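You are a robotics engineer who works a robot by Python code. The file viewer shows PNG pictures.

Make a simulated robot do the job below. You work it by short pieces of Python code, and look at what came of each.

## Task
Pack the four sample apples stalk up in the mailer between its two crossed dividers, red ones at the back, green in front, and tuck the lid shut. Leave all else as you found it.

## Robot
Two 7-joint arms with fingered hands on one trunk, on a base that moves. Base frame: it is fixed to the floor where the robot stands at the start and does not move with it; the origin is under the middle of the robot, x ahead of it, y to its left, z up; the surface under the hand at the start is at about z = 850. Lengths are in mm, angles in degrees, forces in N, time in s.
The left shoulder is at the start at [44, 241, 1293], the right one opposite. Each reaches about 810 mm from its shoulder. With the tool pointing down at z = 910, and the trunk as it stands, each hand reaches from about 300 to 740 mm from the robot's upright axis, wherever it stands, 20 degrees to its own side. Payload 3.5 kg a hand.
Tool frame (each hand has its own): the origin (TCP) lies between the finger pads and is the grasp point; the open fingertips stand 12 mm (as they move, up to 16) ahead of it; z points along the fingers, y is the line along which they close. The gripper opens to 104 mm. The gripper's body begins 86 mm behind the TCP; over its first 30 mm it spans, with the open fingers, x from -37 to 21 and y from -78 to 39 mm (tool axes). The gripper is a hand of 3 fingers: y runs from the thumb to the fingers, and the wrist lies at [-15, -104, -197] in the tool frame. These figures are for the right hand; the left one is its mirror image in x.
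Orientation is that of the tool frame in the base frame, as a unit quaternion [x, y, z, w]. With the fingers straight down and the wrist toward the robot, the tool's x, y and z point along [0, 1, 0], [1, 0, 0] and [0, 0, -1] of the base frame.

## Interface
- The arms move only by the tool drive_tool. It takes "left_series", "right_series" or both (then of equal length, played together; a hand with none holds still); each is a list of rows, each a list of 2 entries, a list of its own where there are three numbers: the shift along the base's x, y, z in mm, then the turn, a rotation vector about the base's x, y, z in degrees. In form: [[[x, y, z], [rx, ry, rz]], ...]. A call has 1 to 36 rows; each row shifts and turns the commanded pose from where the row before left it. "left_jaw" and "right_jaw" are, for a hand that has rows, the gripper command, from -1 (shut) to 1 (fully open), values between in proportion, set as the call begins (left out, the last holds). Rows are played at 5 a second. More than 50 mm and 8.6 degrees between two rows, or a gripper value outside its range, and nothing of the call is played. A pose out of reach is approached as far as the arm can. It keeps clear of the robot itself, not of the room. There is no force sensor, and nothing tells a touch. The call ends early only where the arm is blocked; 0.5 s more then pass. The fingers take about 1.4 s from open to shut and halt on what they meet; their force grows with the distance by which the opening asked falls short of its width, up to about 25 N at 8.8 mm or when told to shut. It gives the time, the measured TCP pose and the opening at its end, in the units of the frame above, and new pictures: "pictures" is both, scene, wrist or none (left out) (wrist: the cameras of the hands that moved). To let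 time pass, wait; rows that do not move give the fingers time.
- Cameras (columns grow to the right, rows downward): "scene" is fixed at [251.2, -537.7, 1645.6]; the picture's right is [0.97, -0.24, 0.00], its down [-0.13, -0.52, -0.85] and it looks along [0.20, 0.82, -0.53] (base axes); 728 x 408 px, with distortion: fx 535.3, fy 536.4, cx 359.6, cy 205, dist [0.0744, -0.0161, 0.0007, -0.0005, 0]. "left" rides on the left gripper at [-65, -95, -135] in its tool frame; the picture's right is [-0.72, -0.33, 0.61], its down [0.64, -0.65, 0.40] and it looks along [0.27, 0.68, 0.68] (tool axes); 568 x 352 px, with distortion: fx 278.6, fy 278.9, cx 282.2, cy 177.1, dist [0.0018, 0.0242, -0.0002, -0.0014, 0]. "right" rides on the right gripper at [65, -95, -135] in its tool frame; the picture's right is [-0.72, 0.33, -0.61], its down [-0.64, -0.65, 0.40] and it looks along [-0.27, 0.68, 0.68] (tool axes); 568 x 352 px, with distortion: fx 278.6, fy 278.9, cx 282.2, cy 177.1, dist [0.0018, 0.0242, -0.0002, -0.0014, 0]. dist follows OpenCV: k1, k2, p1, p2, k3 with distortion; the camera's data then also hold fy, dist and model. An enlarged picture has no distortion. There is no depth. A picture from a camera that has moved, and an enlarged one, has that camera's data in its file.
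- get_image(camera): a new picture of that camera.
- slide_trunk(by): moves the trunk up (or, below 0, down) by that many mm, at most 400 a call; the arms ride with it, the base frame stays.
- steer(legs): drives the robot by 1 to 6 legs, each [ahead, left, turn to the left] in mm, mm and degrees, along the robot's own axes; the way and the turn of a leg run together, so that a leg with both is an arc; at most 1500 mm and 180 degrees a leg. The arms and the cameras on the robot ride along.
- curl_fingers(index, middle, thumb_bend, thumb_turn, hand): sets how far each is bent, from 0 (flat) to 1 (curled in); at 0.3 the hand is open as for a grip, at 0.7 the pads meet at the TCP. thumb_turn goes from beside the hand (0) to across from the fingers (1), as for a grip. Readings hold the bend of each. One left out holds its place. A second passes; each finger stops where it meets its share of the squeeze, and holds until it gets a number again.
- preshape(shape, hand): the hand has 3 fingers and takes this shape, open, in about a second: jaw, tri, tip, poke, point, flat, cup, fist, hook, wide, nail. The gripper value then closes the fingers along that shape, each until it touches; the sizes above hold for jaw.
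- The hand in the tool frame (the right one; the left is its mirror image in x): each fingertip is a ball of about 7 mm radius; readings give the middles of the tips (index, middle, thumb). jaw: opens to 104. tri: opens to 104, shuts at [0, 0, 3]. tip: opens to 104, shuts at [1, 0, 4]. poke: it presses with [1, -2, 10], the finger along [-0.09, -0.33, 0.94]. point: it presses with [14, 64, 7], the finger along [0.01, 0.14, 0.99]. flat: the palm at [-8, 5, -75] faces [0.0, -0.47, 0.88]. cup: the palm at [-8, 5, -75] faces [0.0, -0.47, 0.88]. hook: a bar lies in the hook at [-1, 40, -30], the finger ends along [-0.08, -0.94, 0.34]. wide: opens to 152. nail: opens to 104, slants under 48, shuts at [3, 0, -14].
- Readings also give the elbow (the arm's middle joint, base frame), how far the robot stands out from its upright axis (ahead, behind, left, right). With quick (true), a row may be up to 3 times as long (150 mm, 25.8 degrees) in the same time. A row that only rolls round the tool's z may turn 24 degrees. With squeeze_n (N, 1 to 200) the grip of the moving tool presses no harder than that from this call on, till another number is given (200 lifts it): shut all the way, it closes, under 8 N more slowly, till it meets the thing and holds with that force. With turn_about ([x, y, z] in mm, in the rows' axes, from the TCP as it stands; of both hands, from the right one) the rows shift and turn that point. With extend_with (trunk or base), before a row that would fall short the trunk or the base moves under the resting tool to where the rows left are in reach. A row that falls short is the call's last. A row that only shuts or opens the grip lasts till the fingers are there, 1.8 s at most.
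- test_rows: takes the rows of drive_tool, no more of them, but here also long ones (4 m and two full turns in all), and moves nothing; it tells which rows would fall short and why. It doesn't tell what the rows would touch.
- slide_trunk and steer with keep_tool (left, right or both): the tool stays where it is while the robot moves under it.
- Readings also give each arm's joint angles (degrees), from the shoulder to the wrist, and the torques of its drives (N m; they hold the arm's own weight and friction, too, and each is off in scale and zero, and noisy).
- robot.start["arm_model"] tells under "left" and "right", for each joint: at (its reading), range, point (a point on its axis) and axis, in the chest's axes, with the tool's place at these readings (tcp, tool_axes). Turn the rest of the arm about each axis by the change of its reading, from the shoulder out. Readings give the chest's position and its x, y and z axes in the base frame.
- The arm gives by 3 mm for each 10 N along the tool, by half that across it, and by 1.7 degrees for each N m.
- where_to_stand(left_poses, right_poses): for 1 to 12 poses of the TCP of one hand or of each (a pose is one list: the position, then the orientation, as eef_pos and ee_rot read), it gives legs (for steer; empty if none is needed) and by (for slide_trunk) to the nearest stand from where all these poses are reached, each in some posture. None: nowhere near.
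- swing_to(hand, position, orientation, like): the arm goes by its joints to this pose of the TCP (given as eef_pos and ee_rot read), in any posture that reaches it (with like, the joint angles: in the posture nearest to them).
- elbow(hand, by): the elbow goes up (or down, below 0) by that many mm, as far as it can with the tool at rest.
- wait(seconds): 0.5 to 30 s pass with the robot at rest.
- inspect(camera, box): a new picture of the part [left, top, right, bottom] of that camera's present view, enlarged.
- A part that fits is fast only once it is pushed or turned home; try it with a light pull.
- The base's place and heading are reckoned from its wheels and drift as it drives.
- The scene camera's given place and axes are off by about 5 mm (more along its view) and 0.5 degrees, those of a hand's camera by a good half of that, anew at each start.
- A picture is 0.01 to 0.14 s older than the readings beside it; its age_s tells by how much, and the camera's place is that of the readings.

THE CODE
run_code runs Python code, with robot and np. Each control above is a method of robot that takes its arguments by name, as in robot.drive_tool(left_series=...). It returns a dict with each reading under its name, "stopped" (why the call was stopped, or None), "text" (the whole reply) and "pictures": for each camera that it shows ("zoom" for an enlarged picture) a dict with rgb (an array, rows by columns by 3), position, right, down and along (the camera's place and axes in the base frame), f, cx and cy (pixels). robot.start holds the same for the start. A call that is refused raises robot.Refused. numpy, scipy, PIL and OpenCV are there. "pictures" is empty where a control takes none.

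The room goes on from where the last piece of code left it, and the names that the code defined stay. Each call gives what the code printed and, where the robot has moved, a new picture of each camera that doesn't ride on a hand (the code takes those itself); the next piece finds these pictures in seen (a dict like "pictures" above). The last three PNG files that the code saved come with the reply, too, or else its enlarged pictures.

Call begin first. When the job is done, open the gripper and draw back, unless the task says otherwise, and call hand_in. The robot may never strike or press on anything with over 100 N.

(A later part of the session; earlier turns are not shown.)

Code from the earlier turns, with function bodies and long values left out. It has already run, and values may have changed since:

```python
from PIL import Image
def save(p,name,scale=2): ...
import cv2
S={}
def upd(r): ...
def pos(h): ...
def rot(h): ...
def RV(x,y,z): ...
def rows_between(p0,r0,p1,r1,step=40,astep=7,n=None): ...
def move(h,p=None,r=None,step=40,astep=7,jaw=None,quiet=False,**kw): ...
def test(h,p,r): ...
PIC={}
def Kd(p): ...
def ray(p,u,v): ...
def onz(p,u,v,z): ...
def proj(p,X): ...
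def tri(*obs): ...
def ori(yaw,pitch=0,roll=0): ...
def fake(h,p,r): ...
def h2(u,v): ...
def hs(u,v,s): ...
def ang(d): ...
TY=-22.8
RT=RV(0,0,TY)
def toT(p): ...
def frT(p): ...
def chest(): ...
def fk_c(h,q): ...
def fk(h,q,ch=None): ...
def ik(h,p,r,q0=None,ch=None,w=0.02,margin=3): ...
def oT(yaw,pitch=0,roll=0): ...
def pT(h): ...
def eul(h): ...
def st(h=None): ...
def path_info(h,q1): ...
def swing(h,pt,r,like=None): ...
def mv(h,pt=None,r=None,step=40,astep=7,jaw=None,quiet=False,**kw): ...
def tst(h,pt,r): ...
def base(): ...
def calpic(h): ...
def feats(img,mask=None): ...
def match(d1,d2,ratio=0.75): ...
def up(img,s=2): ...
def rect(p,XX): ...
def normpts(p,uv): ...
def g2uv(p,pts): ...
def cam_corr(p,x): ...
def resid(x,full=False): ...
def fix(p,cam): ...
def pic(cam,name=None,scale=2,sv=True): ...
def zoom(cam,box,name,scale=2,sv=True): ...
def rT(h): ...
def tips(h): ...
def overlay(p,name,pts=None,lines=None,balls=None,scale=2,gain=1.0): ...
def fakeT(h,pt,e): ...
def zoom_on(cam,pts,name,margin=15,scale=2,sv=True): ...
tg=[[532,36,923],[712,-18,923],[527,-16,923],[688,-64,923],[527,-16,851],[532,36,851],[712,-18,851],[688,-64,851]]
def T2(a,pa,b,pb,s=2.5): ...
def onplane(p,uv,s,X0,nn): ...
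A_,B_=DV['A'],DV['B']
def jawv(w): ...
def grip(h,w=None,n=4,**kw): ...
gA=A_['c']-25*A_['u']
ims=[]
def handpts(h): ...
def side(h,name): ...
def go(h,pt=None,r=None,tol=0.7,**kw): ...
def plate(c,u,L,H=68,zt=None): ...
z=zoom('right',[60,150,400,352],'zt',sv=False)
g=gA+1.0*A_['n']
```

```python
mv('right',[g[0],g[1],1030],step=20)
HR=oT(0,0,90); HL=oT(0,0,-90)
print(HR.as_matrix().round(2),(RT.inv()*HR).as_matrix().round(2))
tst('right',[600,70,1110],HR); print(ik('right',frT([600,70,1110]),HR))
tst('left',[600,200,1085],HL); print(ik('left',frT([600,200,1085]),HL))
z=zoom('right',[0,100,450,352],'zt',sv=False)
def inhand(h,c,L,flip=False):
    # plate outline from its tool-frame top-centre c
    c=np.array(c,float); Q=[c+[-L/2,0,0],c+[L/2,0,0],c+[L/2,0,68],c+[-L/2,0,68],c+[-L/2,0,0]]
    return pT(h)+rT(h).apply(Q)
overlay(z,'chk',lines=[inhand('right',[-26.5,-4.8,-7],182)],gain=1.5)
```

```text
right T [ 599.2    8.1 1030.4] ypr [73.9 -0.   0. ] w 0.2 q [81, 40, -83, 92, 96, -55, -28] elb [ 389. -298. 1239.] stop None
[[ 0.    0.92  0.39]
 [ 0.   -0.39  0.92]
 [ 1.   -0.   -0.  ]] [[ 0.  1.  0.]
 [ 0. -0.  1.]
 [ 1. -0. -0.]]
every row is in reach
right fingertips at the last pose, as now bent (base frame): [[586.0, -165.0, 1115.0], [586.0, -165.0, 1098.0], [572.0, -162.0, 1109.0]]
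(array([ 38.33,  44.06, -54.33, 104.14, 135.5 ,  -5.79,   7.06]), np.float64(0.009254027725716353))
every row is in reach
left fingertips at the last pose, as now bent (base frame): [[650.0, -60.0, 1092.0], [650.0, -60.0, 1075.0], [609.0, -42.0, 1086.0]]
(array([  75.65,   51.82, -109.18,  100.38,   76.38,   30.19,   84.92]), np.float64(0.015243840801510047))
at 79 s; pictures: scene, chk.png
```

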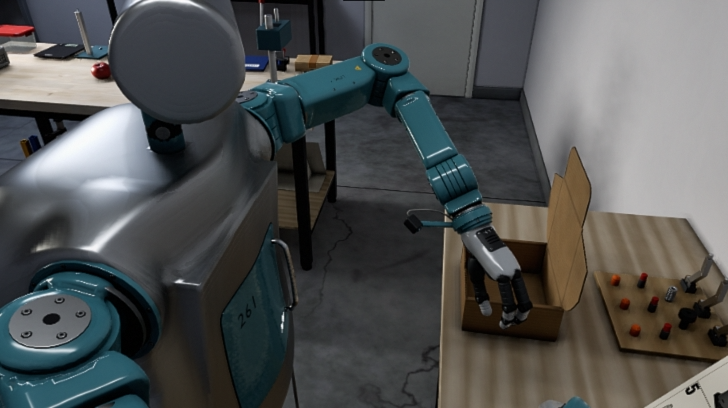

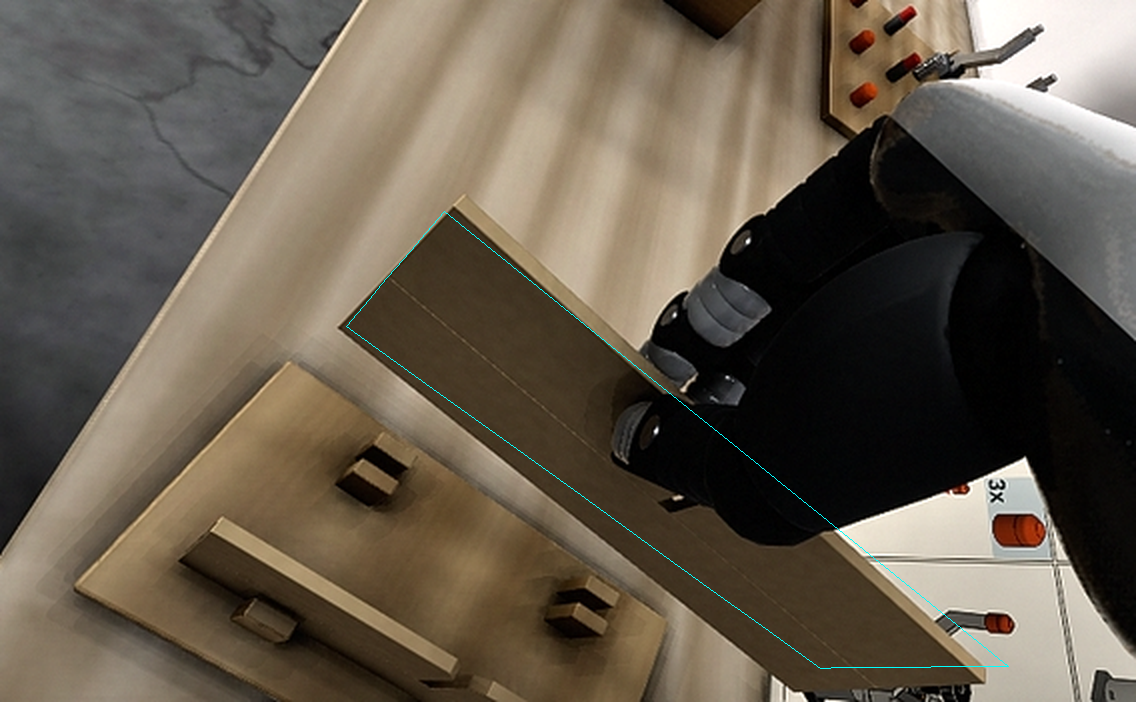

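```python
grip('right',None,n=1,squeeze_n=25)
mv('left',[600,250,1085],HL)
mv('right',[600,60,1110],HR,astep=6)
pic('left','l6'); pic('right','r6')
```

```text
right w 0.2 [[5.3, 3.7, 4.2], [-12.4, 2.4, 4.1], [1.3, -8.6, 1.9]] [0.7, 0.71, 0.68, 1.0] None
left T [ 599.9  250.  1085.1] ypr [ -0.4   0.3 -89.9] w 29.0 q [26, 49, -39, 98, 149, -22, -8] elb [ 247.  573. 1101.] stop None
right T [ 599.8   60.7 1110.6] ypr [ 0.5 -0.  89.7] w 0.2 q [38, 45, -54, 104, 142, -8, 1] elb [ 287. -325. 1113.] stop None
at 88 s; pictures: scene, l6.png, r6.png
```

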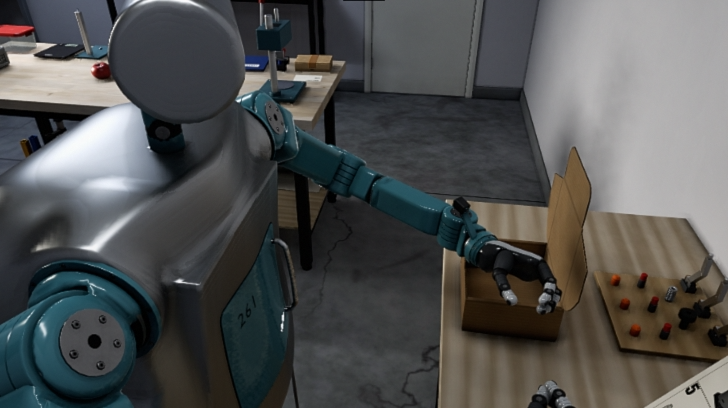

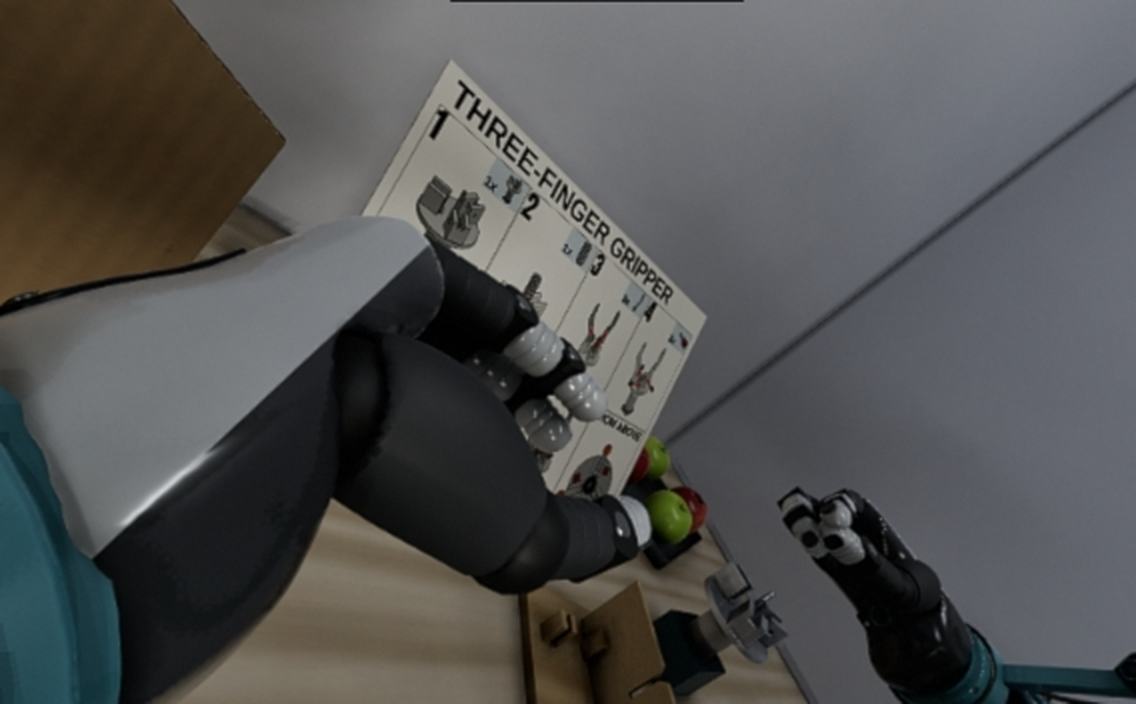

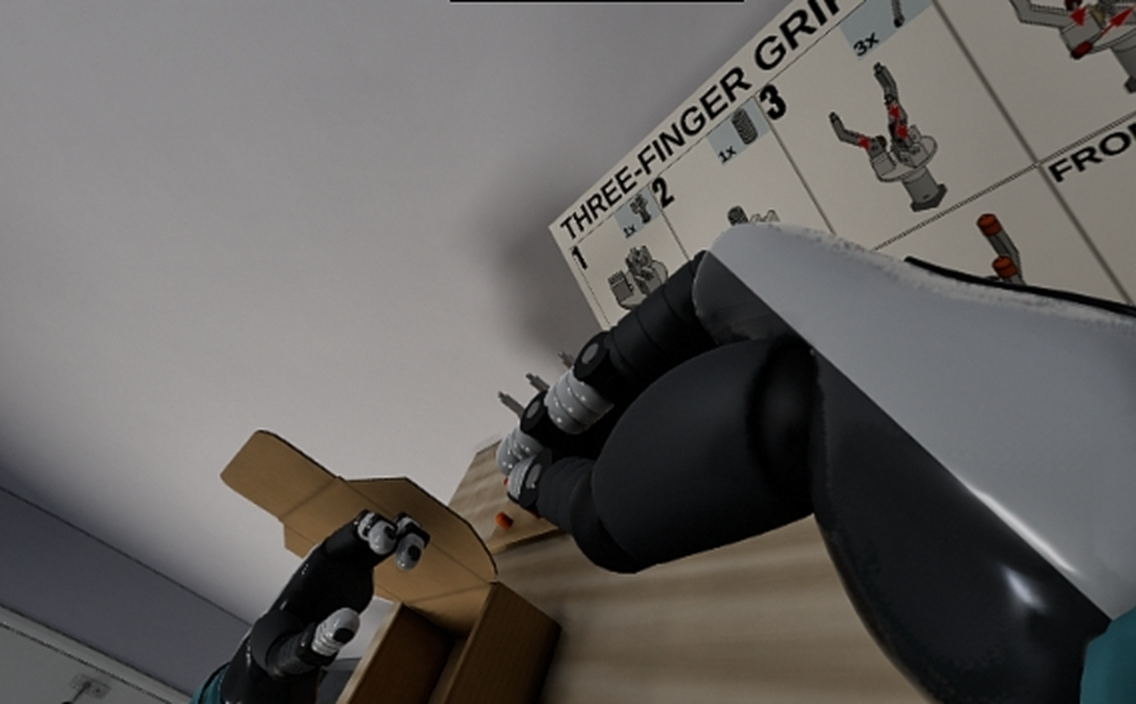

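```python
print(S['right_fingertips'])
mv('left',[560,230,1100],oT(-50,5))
mv('right',[560,-100,1150],oT(30,-5))
pic('left','l7'); pic('right','r7')
```

```text
[[6.0, 1.9, 4.3], [-10.3, -2.7, 1.1], [-0.7, -2.7, 0.6]]
left T [ 561.   231.7 1099.7] ypr [-49.9   5.3   0.2] w 29.0 q [79, 51, -73, 118, 72, -59, 18] elb [ 353.  572. 1248.] stop None
right T [ 559.6 -101.5 1150. ] ypr [29.9 -4.9  0.1] w 0.2 q [122, 59, -111, 116, 89, -57, 29] elb [ 307. -364. 1367.] stop None
at 94 s; pictures: scene, l7.png, r7.png
```

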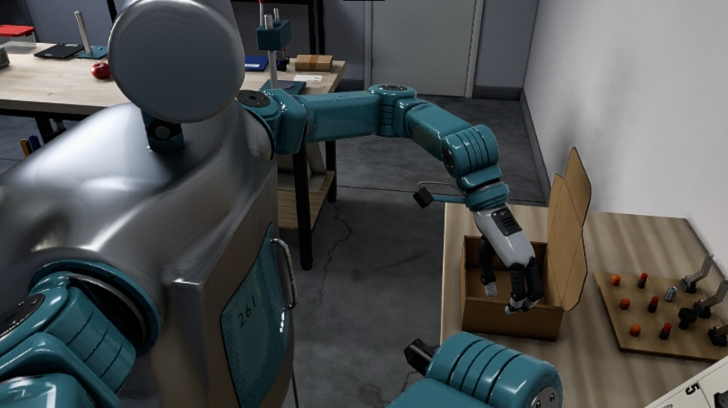

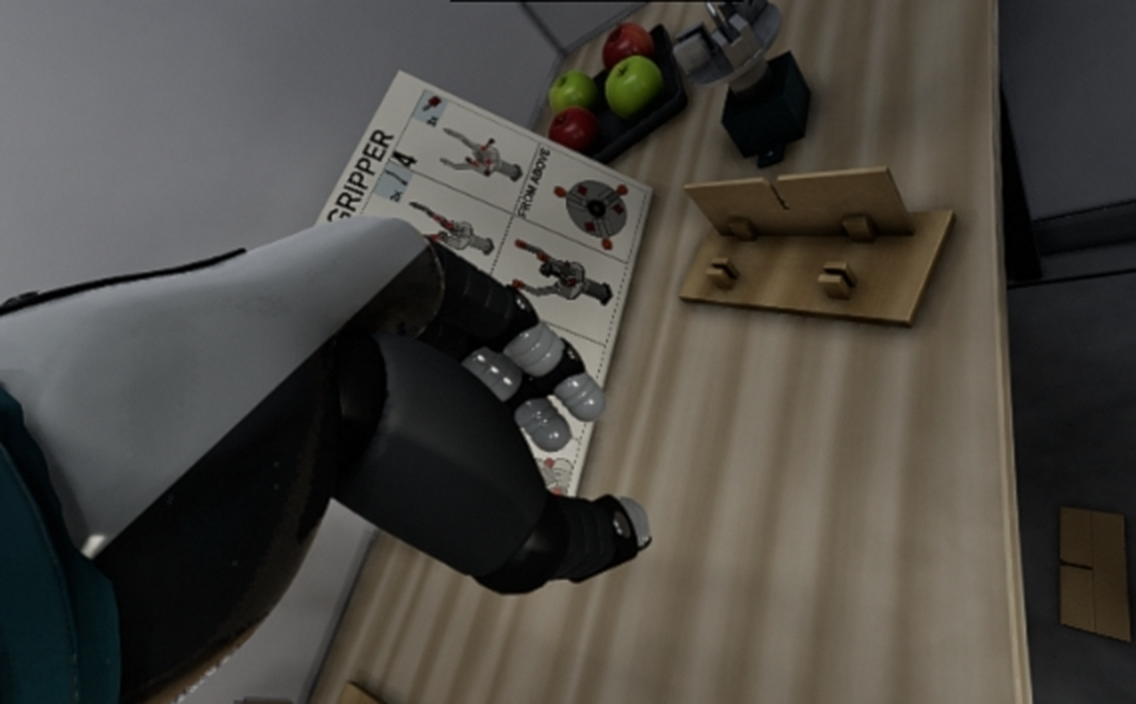

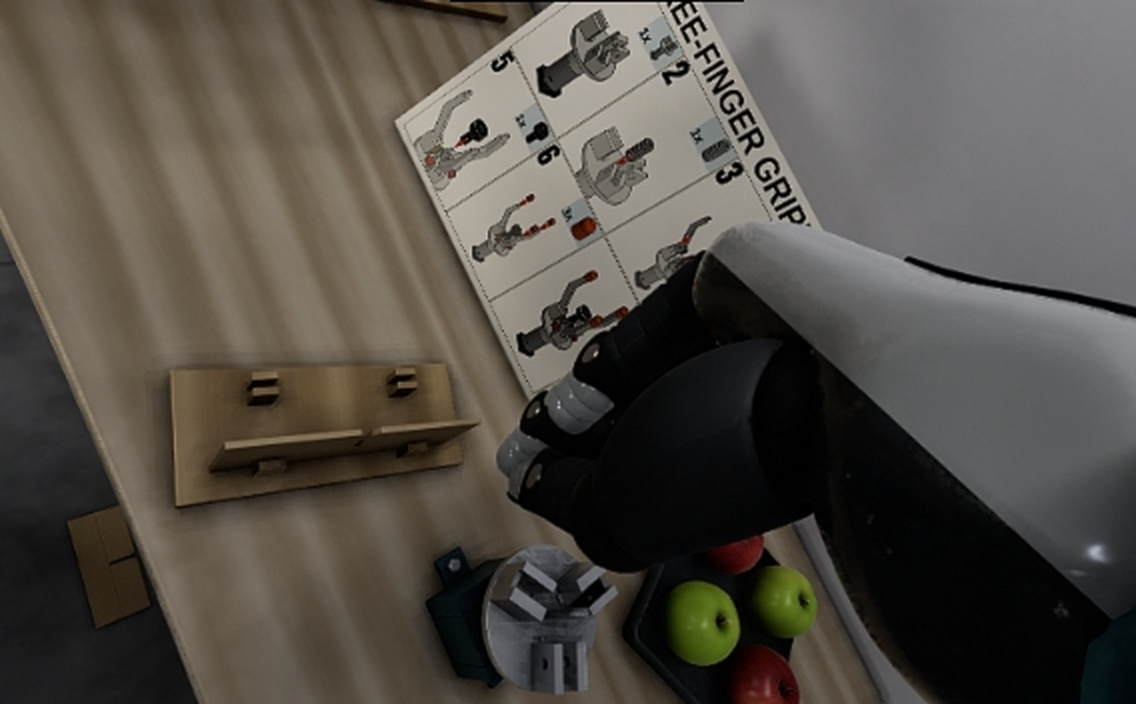

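```python
a,b=PIC['l7'],PIC['r7']
for uv in [(1061,506),(1123,514),(1132,641),(1060,626),(1061,564)]: print('L',onz(a,*hs(*uv,2),4))
for uv in [(67,520),(97,629),(150,606),(135,556)]: print('R',onz(b,*hs(*uv,2),4))
print(tri((a,*hs(1123,514,2)),(b,*hs(97,629,2))),tri((a,*hs(1132,641,2)),(b,*hs(67,520,2))))
base()
for yaw in (0,45,90):
    ps=list(frT([430,150,10]))+list(oT(yaw).as_quat())
    r=robot.where_to_stand(right_poses=[ps]); print(yaw,r['text'])
    ps=list(frT([430,150,10]))+list(oT(-yaw).as_quat())
    r=robot.where_to_stand(left_poses=[ps]); print(-yaw,r['text'])
```

```text
L [516.69 -90.71   4.  ]
L [448.83 -86.97   4.  ]
L [459.88  95.65   4.  ]
L [531.86  96.28   4.  ]
L [523.43   3.16   4.  ]
R [463.5   99.64   4.  ]
R [450.02 -86.1    4.  ]
R [517.72 -90.51   4.  ]
R [523.52  -0.96   4.  ]
(array([449.43, -86.13,   6.8 ]), [0.6, 0.6]) (array([461.61,  97.62,  17.42]), [1.9, 1.9])
base T [100.   117.97] -0.3000000000000007 out [514.0, 240.0, 524.0, 555.0] chest z 1295.1
0 legs: None
by: None
0 legs: None
by: None
45 legs: None
by: None
-45 legs: None
by: None
90 legs: None
by: None
-90 legs: None
by: None
at 94 s; pictures: scene
```

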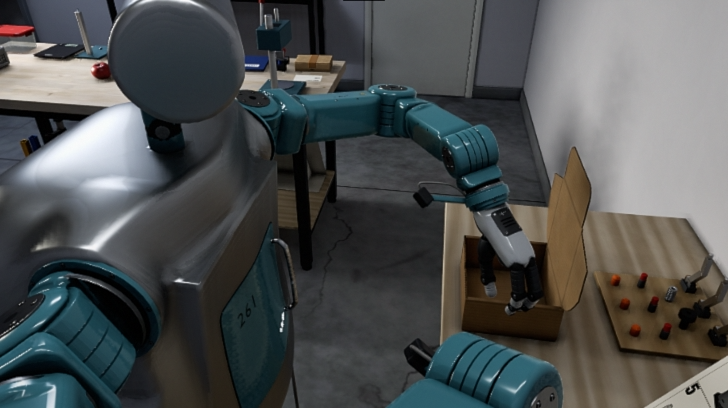

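```python
for pitch in (-28,-10):
  for zz in (20,60,90,120,150,200):
    ps=list(frT([400,150,zz]))+list(oT(0,pitch).as_quat())
    r=robot.where_to_stand(right_poses=[ps]); print(pitch,zz,r['text'].replace('\n',' | '))
for h in ('left','right'):
    p,R,pts=fk_c(h,[0,0,0,2,0,0,0]); print(h,p,R.round(2),pts)
```

```text
-28 20 legs: None | by: None
-28 60 legs: None | by: None
-28 90 legs: None | by: None
-28 120 legs: None | by: None
-28 150 legs: None | by: None
-28 200 legs: None | by: None
-10 20 legs: None | by: None
-10 60 legs: None | by: None
-10 90 legs: None | by: None
-10 120 legs: None | by: None
-10 150 legs: None | by: None
-10 200 legs: None | by: None
left [   2.14  225.42 -802.31] [[-0.    0.82 -0.57]
 [ 1.   -0.   -0.  ]
 [-0.   -0.57 -0.82]] [[  20.    173.5     0.  ]
 [  20.    240.5     0.  ]
 [  20.04  240.5   -90.5 ]
 [  48.7   240.5  -301.58]
 [  23.06  240.48 -391.64]
 [  29.72  240.49 -580.82]
 [  31.69  240.52 -635.86]]
right [   2.05 -225.33 -802.44] [[ 0.    0.82 -0.57]
 [ 1.    0.    0.  ]
 [ 0.   -0.57 -0.82]] [[  20.   -173.5     0.  ]
 [  20.   -240.5     0.  ]
 [  20.01 -240.51  -90.44]
 [  48.7  -240.49 -301.62]
 [  23.16 -240.48 -391.72]
 [  29.71 -240.52 -580.94]
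 [  31.62 -240.52 -635.92]]
at 94 s; pictures: scene
```

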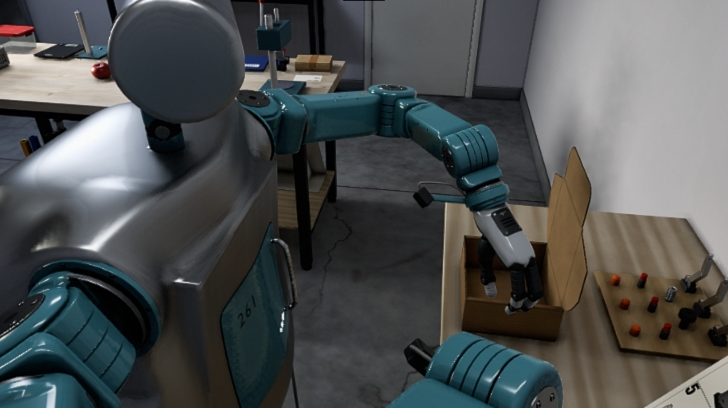

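```python
for pt,e in [([350,700,1150],(90,10,0)),([250,750,1150],(110,10,0)),([200,780,1100],(120,15,0))]:
    print(ik('left',frT(pt),oT(*e))); tst('left',pt,oT(*e))
```

```text
(array([  84.84,  110.46,  -75.67,  133.95,   51.48, -108.83,  105.52]), np.float64(0.014151184973308476))
left hand would fall short: row 6, 7, 8, 9, 10, 11, 12, 13, 14, 15, 16, 17, 18 (row 6: joint 4 at its end (1 is at the shoulder); short by 20.0 mm and 5.0 degrees; another posture of the arm reaches the last pose; with extend_with the robot looks for a place from which the rows are in reach)
left fingertips at the last pose, as now bent (base frame): [[608.0, 528.0, 1150.0], [592.0, 534.0, 1150.0], [585.0, 489.0, 1143.0]]
(array([  87.1 ,  123.97,  -79.21,  130.97,   52.33, -110.78,  108.57]), np.float64(0.014387980043768825))
left hand would fall short: row 5, 6, 7, 8, 9, 10, 11, 12, 13, 14, 15, 16, 17, 18, 19, 20 (row 5: joint 4 at its end (1 is at the shoulder); short by 21.0 mm and 5.0 degrees; another posture of the arm reaches the last pose; with extend_with the robot looks for a place from which the rows are in reach)
left fingertips at the last pose, as now bent (base frame): [[527.0, 616.0, 1149.0], [510.0, 617.0, 1149.0], [519.0, 572.0, 1142.0]]
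(array([  84.67,  127.09,  -92.41,  127.79,   43.65, -106.14,  118.76]), np.float64(0.016393585626651504))
left hand would fall short: row 5, 6, 7, 8, 9, 10, 11, 12, 13, 14, 15, 16, 17, 18, 19, 20, 21, 22 (row 5: joint 4 at its end (1 is at the shoulder); short by 30.0 mm and 8.0 degrees; another posture of the arm reaches the last pose; with extend_with the robot looks for a place from which the rows are in reach)
left fingertips at the last pose, as now bent (base frame): [[488.0, 664.0, 1101.0], [471.0, 662.0, 1101.0], [488.0, 620.0, 1090.0]]
at 94 s; pictures: scene
```

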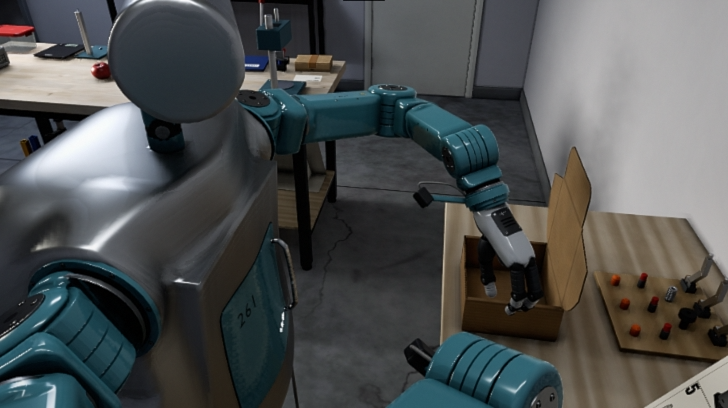

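```python
mv('right',[580,-30,1150],oT(70,20))
r=upd(robot.steer(legs=[[-80,0,0],[0,0,45]])); base(); st()
pic('right','r8')
```

```text
right T [ 580.2  -28.1 1151.3] ypr [70.2 19.9 -0. ] w 0.2 q [98, 59, -93, 105, 125, -40, -41] elb [ 323. -367. 1303.] stop None
base T [ 23.42 116.15] 44.7 out [512.0, 240.0, 524.0, 551.0] chest z 1293.9
left T [ 266.3  522.2 1099.9] ypr [-4.9  5.2 -0.1] w 29.0 q [79, 51, -73, 118, 72, -58, 18] elb [-124.  620. 1244.] stop None
right T [ 464.   352.6 1152.1] ypr [114.9  20.1  -0.1] w 0.2 q [98, 59, -93, 105, 125, -40, -40] elb [ 522.  -67. 1301.] stop None
at 99 s; pictures: scene, r8.png
```

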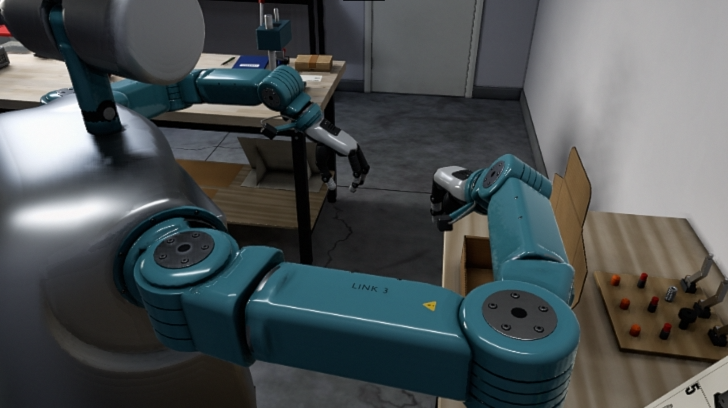

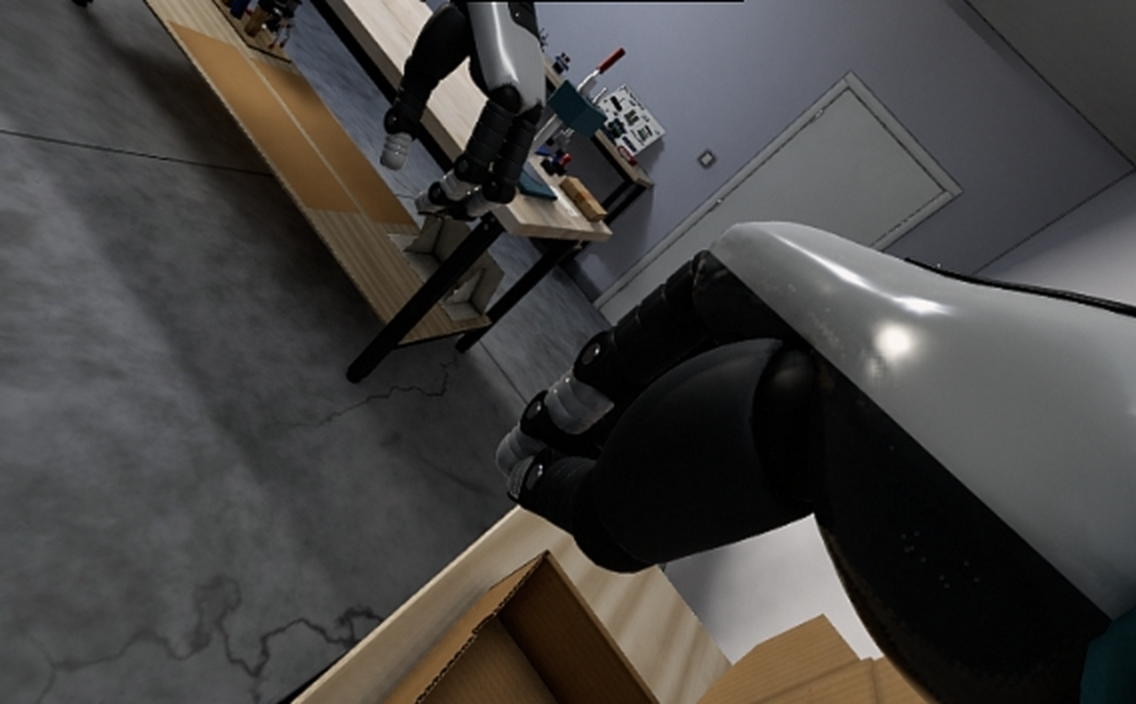

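```python
p=PIC['r8']
for uv in [(352,380),(85,8),(0,300),(0,0),(0,700)]: print(onz(p,*hs(*uv,2),0))
r=upd(robot.steer(legs=[[0,0,45]])); base(); st()
pic('right','r9')
```

```text
[-112.37 1562.52    0.  ]
[-1764.29  1587.47     0.  ]
[-506.83  867.29    0.  ]
[-1633.4   1323.37    -0.  ]
[243.28 591.45   0.  ]
base T [ 20.37 118.77] 89.39999999999999 out [512.0, 240.0, 524.0, 551.0] chest z 1292.8
left T [ -92.4  576.9 1100.3] ypr [40.   5.3  0. ] w 29.0 q [79, 51, -73, 118, 72, -58, 18] elb [-437.  371. 1245.] stop None
right T [ 168.3  597.  1150.5] ypr [159.8  20.   -0. ] w 0.2 q [98, 59, -93, 105, 125, -40, -40] elb [ 509.  340. 1301.] stop None
at 102 s; pictures: scene, r9.png
```

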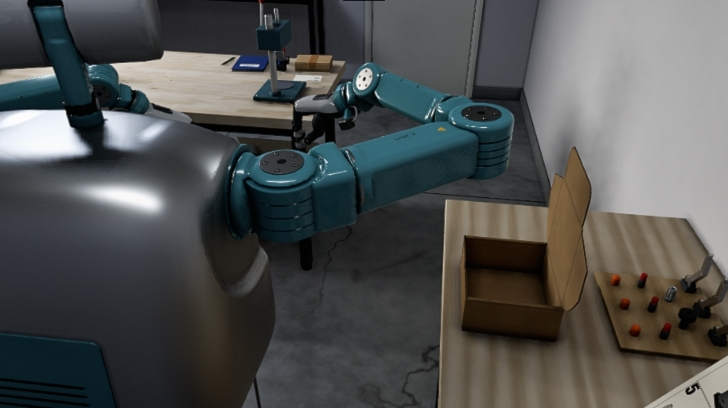

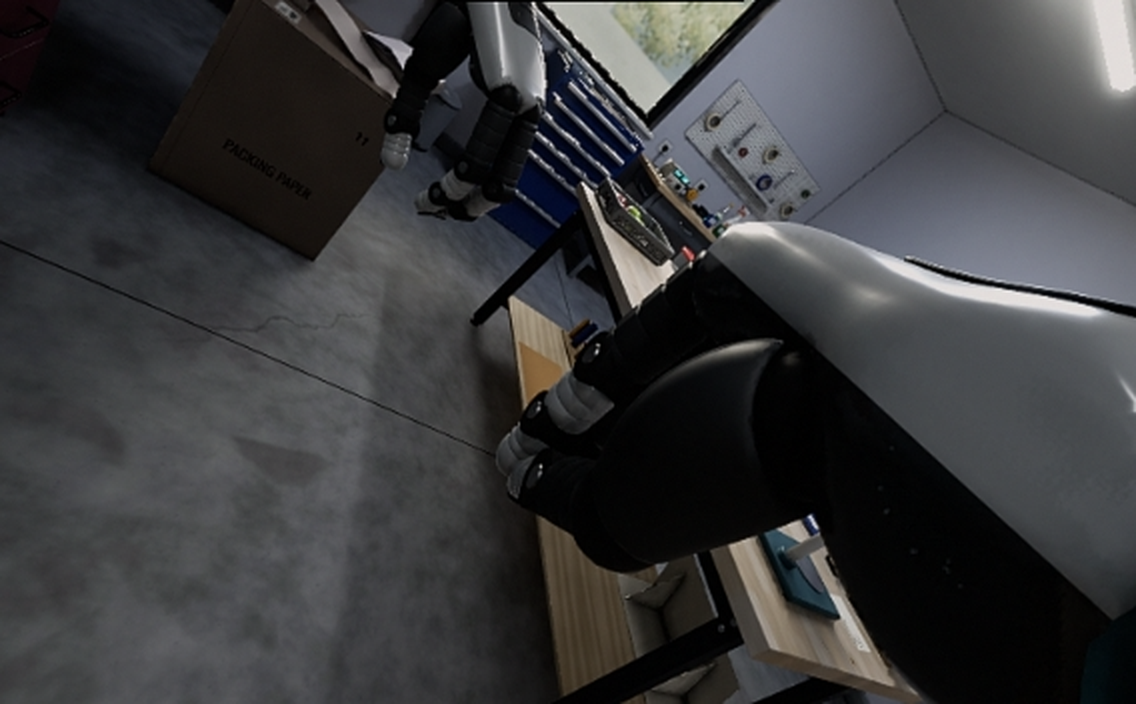

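```python
zoom('right',[280,70,370,150],'z_crate')
r=upd(robot.steer(legs=[[150,300,0]])); base()
for by in (-130,-130,-140):
    r=upd(robot.slide_trunk(by=by)); print(S['chest position'],S['chest axes'],S['trunk travel left (down, up)'],S['stopped']); base()
st()
```

```text
base T [-284.07  264.7 ] 89.7 out [512.0, 240.0, 525.0, 551.0] chest z 1293.9
[-136.5, 408.3, 1164.2] [[0.3872, 0.9074, -0.1636], [-0.9198, 0.3925, 0.0], [0.0642, 0.1505, 0.9865]] [-258.0, 496.0] None
base T [-284.43  264.77] 89.7 out [512.0, 240.0, 523.0, 558.0] chest z 1164.2
[-115.8, 455.0, 1035.3] [[0.3742, 0.8768, -0.3019], [-0.9198, 0.3925, 0.0], [0.1185, 0.2777, 0.9533]] [-128.0, 626.0] None
base T [-284.43  264.77] 89.7 out [513.0, 240.0, 523.0, 560.0] chest z 1035.3
[-91.0, 512.7, 905.6] [[0.3456, 0.8099, -0.474], [-0.9198, 0.3925, 0.0], [0.186, 0.436, 0.8805]] [0.0, 754.0] None
base T [-284.43  264.77] 89.7 out [526.0, 240.0, 525.0, 576.0] chest z 905.6
left T [-396.9  737.8  683.4] ypr [40.3  2.  -3.9] w 29.0 q [67, 48, -39, 144, 62, -84, 26] elb [-733.  609.  745.] stop None
right T [-136.1  745.5  762.5] ypr [159.6  19.9  -0.1] w 0.2 q [58, 61, -16, 139, 95, -64, -10] elb [219. 555. 775.] stop None
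at 111 s; pictures: scene, z_crate.png
```

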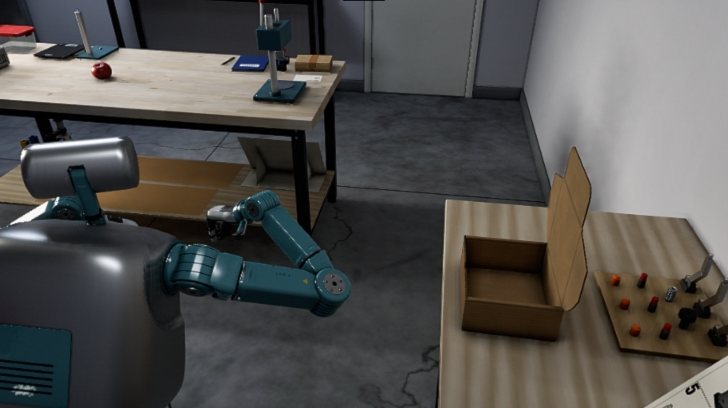

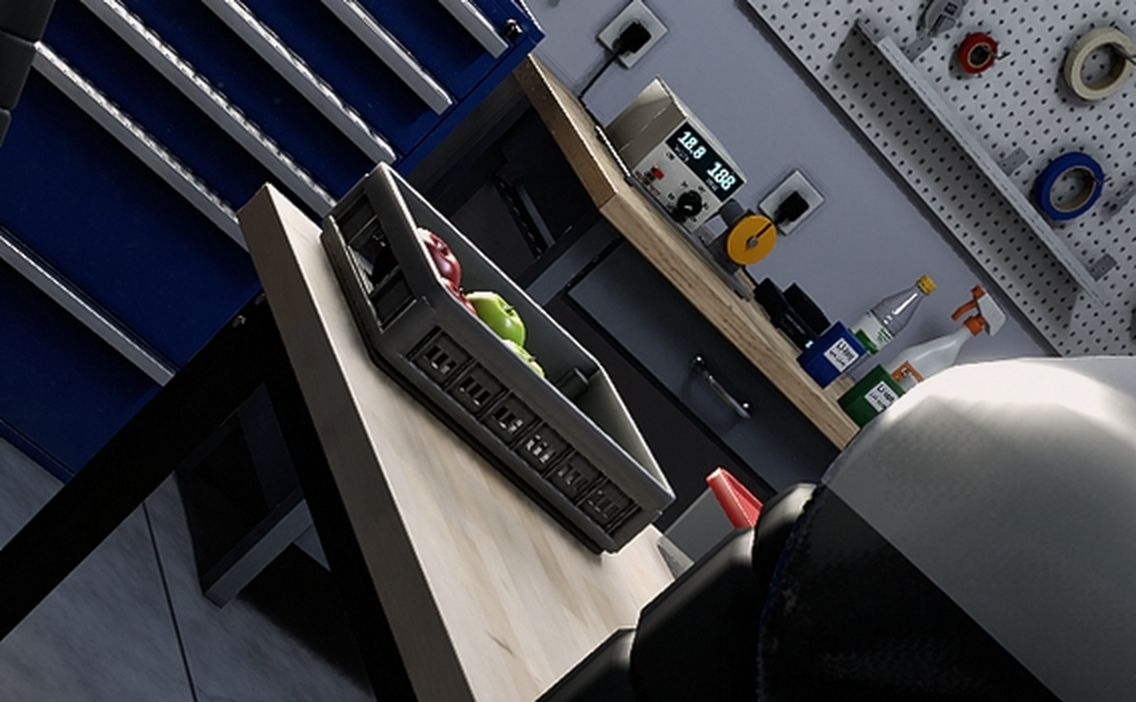

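```python
W=np.array([-15,-104,-197.])
for b in (0.0,0.1,0.2,0.4,0.6,0.8,1.0):
    r=upd(robot.curl_fingers(hand='right',index=min(b,0.5),middle=min(b,0.5),thumb_bend=b,thumb_turn=1))
    t=np.array(S['right_fingertips']); print(b,t.tolist(),np.linalg.norm(t-W,axis=1),S['right_bend'])
```

```text
0.0 [[7.2, 45.6, 7.2], [-10.9, 50.9, 10.5], [3.0, -76.7, -6.1]] [254.11 258.97 193.68] [0.38, 0.35, 0.02, 0.97]
0.1 [[9.9, 78.9, -7.7], [-10.9, 91.8, -7.8], [0.6, -72.2, -4.1]] [264.4  272.31 196.12] [0.14, 0.1, 0.17, 0.95]
0.2 [[7.3, 71.6, -4.0], [-10.6, 76.3, 0.9], [-0.2, -67.5, -2.1]] [261.88 267.75 198.84] [0.2, 0.2, 0.14, 0.99]
0.4 [[5.3, 49.0, 3.8], [-12.2, 46.0, 4.4], [-0.3, -47.4, 3.2]] [253.26 251.14 208.57] [0.38, 0.4, 0.39, 0.98]
0.6 [[6.0, 32.8, 4.3], [-11.2, 33.8, 3.9], [0.5, -20.7, 3.5]] [244.29 243.65 217.67] [0.5, 0.49, 0.6, 1.0]
0.8 [[6.0, 32.8, 4.3], [-11.2, 33.8, 3.9], [4.3, 11.0, -4.8]] [244.29 243.65 224.81] [0.5, 0.49, 0.8, 1.0]
1.0 [[6.5, 33.4, 4.0], [-11.2, 33.8, 3.9], [18.7, 32.3, -28.0]] [244.42 243.65 219.71] [0.49, 0.49, 1.0, 0.55]
at 119 s; pictures: scene
```

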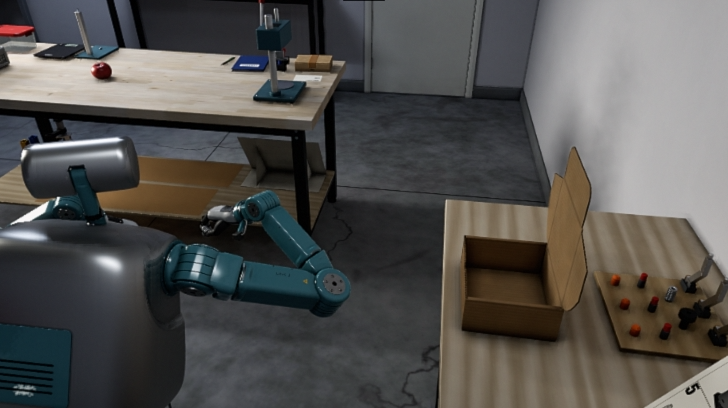

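```python
def hd(): return S['robot x, y, heading'][2]-TY
def bxy(): x,y,_=S['robot x, y, heading']; return toT([x,y,0])
def r2T(p): return bxy()+RV(0,0,hd()).apply(p)
def T2r(p): return RV(0,0,-hd()).apply(np.array(p,float)-bxy())
def oR(yaw,pitch=0,roll=0): return oT(yaw+hd(),pitch,roll)
upd(robot.preshape(shape='jaw',hand='right'))
print(T2r(pT('right')),T2r(toT(fk('right',S['right_joint angles'])[2][1])))
tst('right',r2T([450,-270,500]),oR(0,-15))
mv('right',r2T([450,-270,500]),oR(0,-15))
tst('right',r2T([250,-280,60]),oR(0,-28))
```

```text
[ 481.37 -145.73  762.2 ] [ 190.02 -241.32  896.12]
right hand would fall short: row 3, 4, 5 (row 3: joint 4 at its end (1 is at the shoulder); short by 19.0 mm and 5.0 degrees; another posture of the arm reaches the last pose; with extend_with the robot looks for a place from which the rows are in reach)
right fingertips at the last pose, as now bent (base frame): [[281.0, 714.0, 482.0], [297.0, 709.0, 481.0], [242.0, 610.0, 514.0]]
!! ['right hand out of reach, approached as far as the arm can: row 3 (row 3: joint 4 at its end (1 is at the shoulder); short by 8.0 mm and 2.0 degrees)']
right T [-107.9  739.6  702.9] ypr [143.7  12.5   3.9] w 102.9 q [45, 68, -15, 144, 79, -58, 5] elb [235. 511. 792.] stop None
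right hand would fall short: row 1, 2, 3 (row 1: joint 4 at its end (1 is at the shoulder); short by 32.0 mm and 3.0 degrees; no clear posture reaches the last pose from here; with extend_with the robot looks for a place from which the rows are in reach)
right fingertips at the last pose, as now bent (base frame): [[210.0, 521.0, 30.0], [226.0, 516.0, 29.0], [176.0, 425.0, 87.0]]
at 121 s; pictures: scene
```

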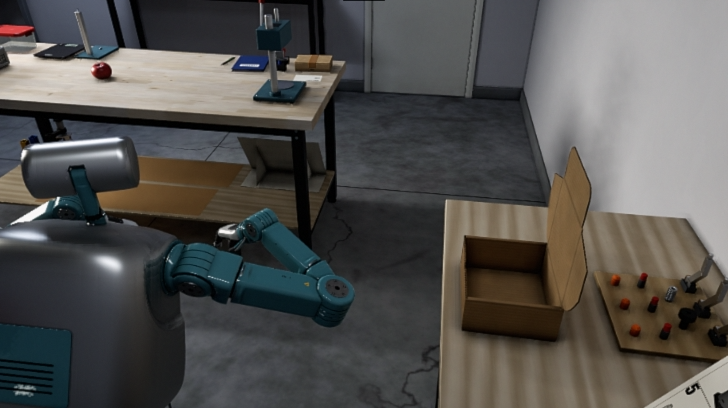

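```python
mv('right',r2T([540,-220,560]),oR(45,5))
mv('right',r2T([450,-270,350]),oR(10,-10))
mv('right',r2T([290,-280,160]),oR(0,-28))
tst('right',r2T([240,-270,60]),oR(0,-28))
```

```text
right T [-62.9 803.  560.8] ypr [134.6   5.   -0. ] w 102.9 q [39, 58, -28, 125, 57, -54, -2] elb [207. 505. 735.] stop None
right T [-13.2 713.9 350.7] ypr [99.8 -9.6  0.3] w 102.9 q [14, 40, -26, 107, 15, -50, 28] elb [141. 417. 660.] stop None
right T [ -0.7 554.1 159.2] ypr [ 89.5 -28.2  -0.3] w 102.9 q [14, 23, -31, 62, 12, -31, 27] elb [ 62. 406. 615.] stop None
right hand would fall short: row 2, 3 (row 2: the arm is stretched; short by 5.0 mm and 0.0 degrees; no clear posture reaches the last pose from here; with extend_with the robot looks for a place from which the rows are in reach)
right fingertips at the last pose, as now bent (base frame): [[196.0, 516.0, 30.0], [212.0, 511.0, 29.0], [162.0, 420.0, 87.0]]
at 126 s; pictures: scene
```

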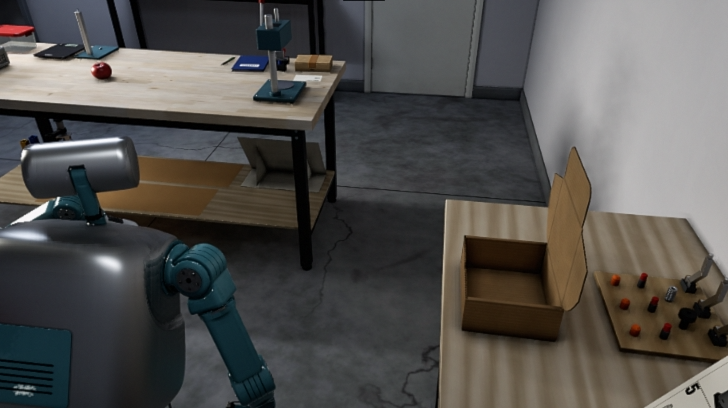

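```python
r=mv('right',r2T([230,-270,80]),oR(0,-28),step=15); print(T2r(pT('right')),tips('right')[:,2],S['chest position'],S['trunk travel left (down, up)'])
r=mv('right',r2T([215,-260,60]),oR(0,-28),step=15); print(T2r(pT('right')),tips('right')[:,2],S['chest position'],S['trunk travel left (down, up)'])
mv('left',r2T([560,150,600]),oR(-50,0))
mv('left',r2T([480,100,450]),oR(-90,-5))
pic('left','l8'); pic('right','r10')
```

```text
!! ['right hand out of reach, approached as far as the arm can: row 6 (row 6: the arm is stretched; short by 4.0 mm and 0.0 degrees)']
right T [-12.4 504.2  94.2] ypr [ 89.5 -28.1  -0. ] w 102.9 q [30, 8, -48, 11, 26, 0, 22] elb [-21. 481. 597.] stop None
[ 240.78 -270.63   94.2 ] [ 64.08  63.38 121.66] [-91.1, 512.5, 905.9] [0.0, 754.0]
!! ['right hand out of reach, approached as far as the arm can: row 1 (row 1: the arm is stretched; short by 14.0 mm and 0.0 degrees)']
right T [-12.6 503.2  94.2] ypr [ 89.5 -28.1  -0.1] w 102.9 q [30, 8, -48, 11, 26, 0, 22] elb [-22. 479. 596.] stop None
[ 239.76 -270.52   94.2 ] [ 64.09  63.42 121.64] [-91.1, 512.5, 905.9] [0.0, 754.0]
left T [-429.3  826.5  598.8] ypr [39.6 -0.4 -0.2] w 29.0 q [63, 46, -43, 122, 57, -71, 5] elb [-729.  604.  726.] stop None
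left T [-384.1  745.7  449.2] ypr [-0.3 -4.5 -0. ] w 29.0 q [57, 39, -60, 106, 64, -62, -40] elb [-690.  591.  682.] stop None
at 132 s; pictures: scene, l8.png, r10.png
```

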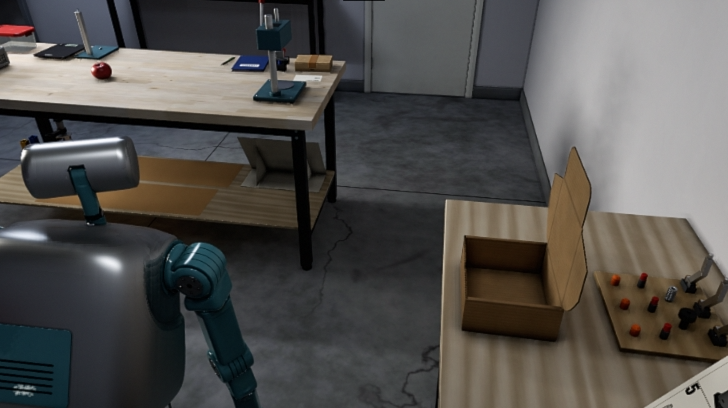

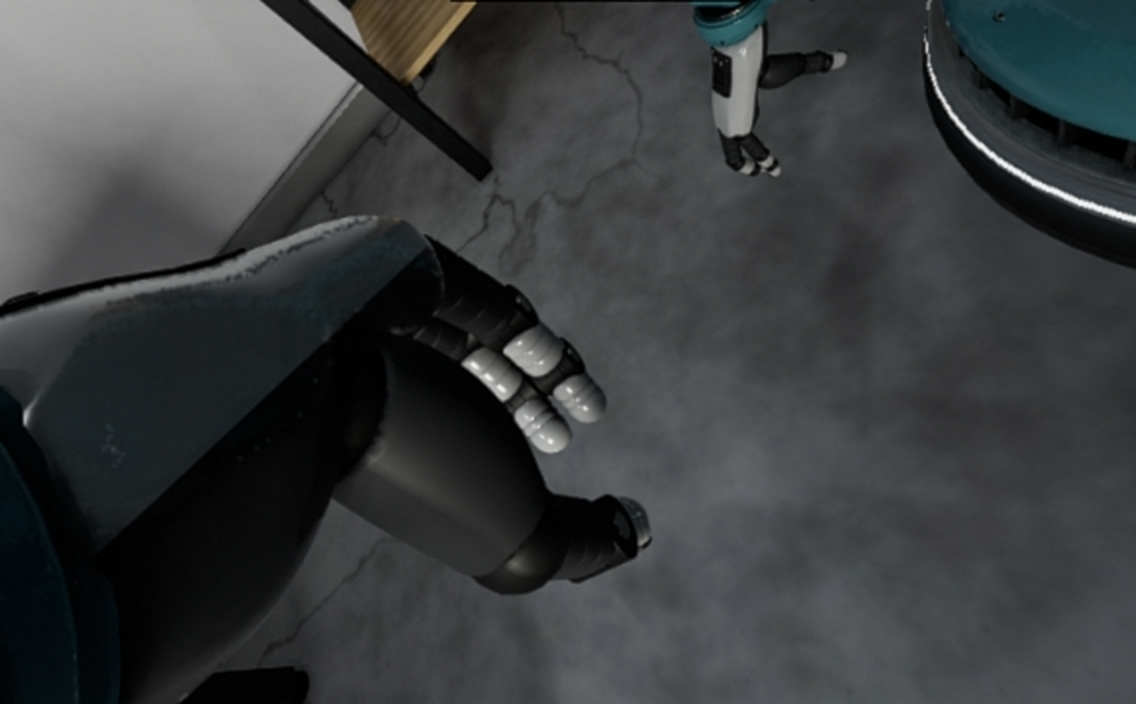

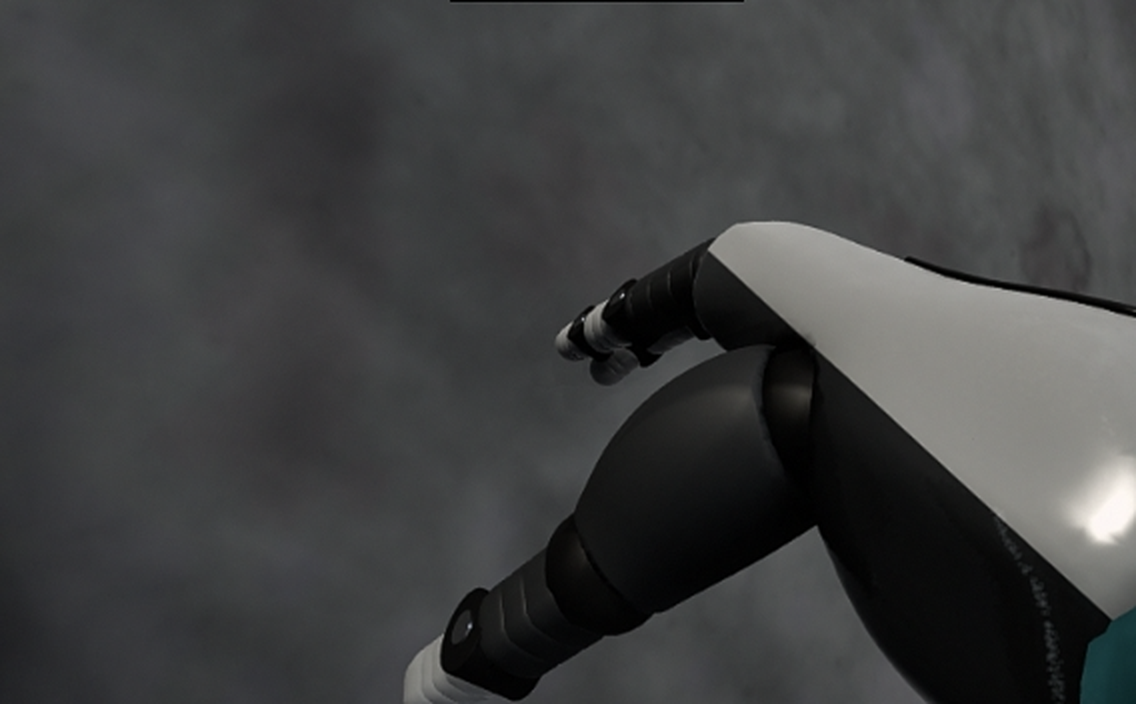

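```python
mv('right',r2T([330,-280,200]),oR(0,-25))
mv('right',r2T([520,-250,450]),oR(15,0))
mv('right',r2T([600,-220,650]),oR(20,15))
mv('left',r2T([600,200,650]),oR(-20,15))
r=upd(robot.slide_trunk(by=388)); base(); st()
mv('right',r2T([520,-200,1080]),oR(20,15))
mv('left',r2T([520,200,1080]),oR(-20,15))
```

```text
right T [ -1.3 592.5 198.9] ypr [ 90.  -25.1   0. ] w 102.9 q [8, 18, -14, 76, 11, -41, 12] elb [ 45. 379. 616.] stop None
right T [-33.3 783.9 451.9] ypr [104.4  -0.2   0.2] w 102.9 q [16, 30, -11, 119, 21, -62, 9] elb [104. 424. 632.] stop None
right T [-59.9 863.  649.5] ypr [110.2  15.5  -0.1] w 102.9 q [39, 32, -7, 132, 34, -79, 11] elb [117. 527. 648.] stop None
left T [-481.4  865.3  651.8] ypr [69.6 14.7 -0.2] w 29.0 q [50, 50, -27, 133, 34, -70, 32] elb [-746.  554.  715.] stop None
base T [-284.37  264.9 ] 89.7 out [671.0, 240.0, 473.0, 454.0] chest z 1295.6
left T [-480.9  865.5 1037.8] ypr [69.7 15.  -0.1] w 29.0 q [44, 34, -33, 97, 38, -62, 15] elb [-678.  498. 1112.] stop None
right T [ -59.9  862.7 1036. ] ypr [110.2  15.5  -0.1] w 102.9 q [39, 30, -22, 97, 37, -65, 5] elb [  99.  482. 1088.] stop None
right T [ -80.7  785.3 1079.4] ypr [109.3  15.1  -0.1] w 102.9 q [34, 34, -20, 119, 35, -79, 17] elb [ 115.  463. 1086.] stop None
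left T [-481.7  785.6 1080. ] ypr [69.7 15.2 -0. ] w 29.0 q [38, 42, -28, 120, 38, -73, 25] elb [-720.  463. 1116.] stop None
at 148 s; pictures: scene
```

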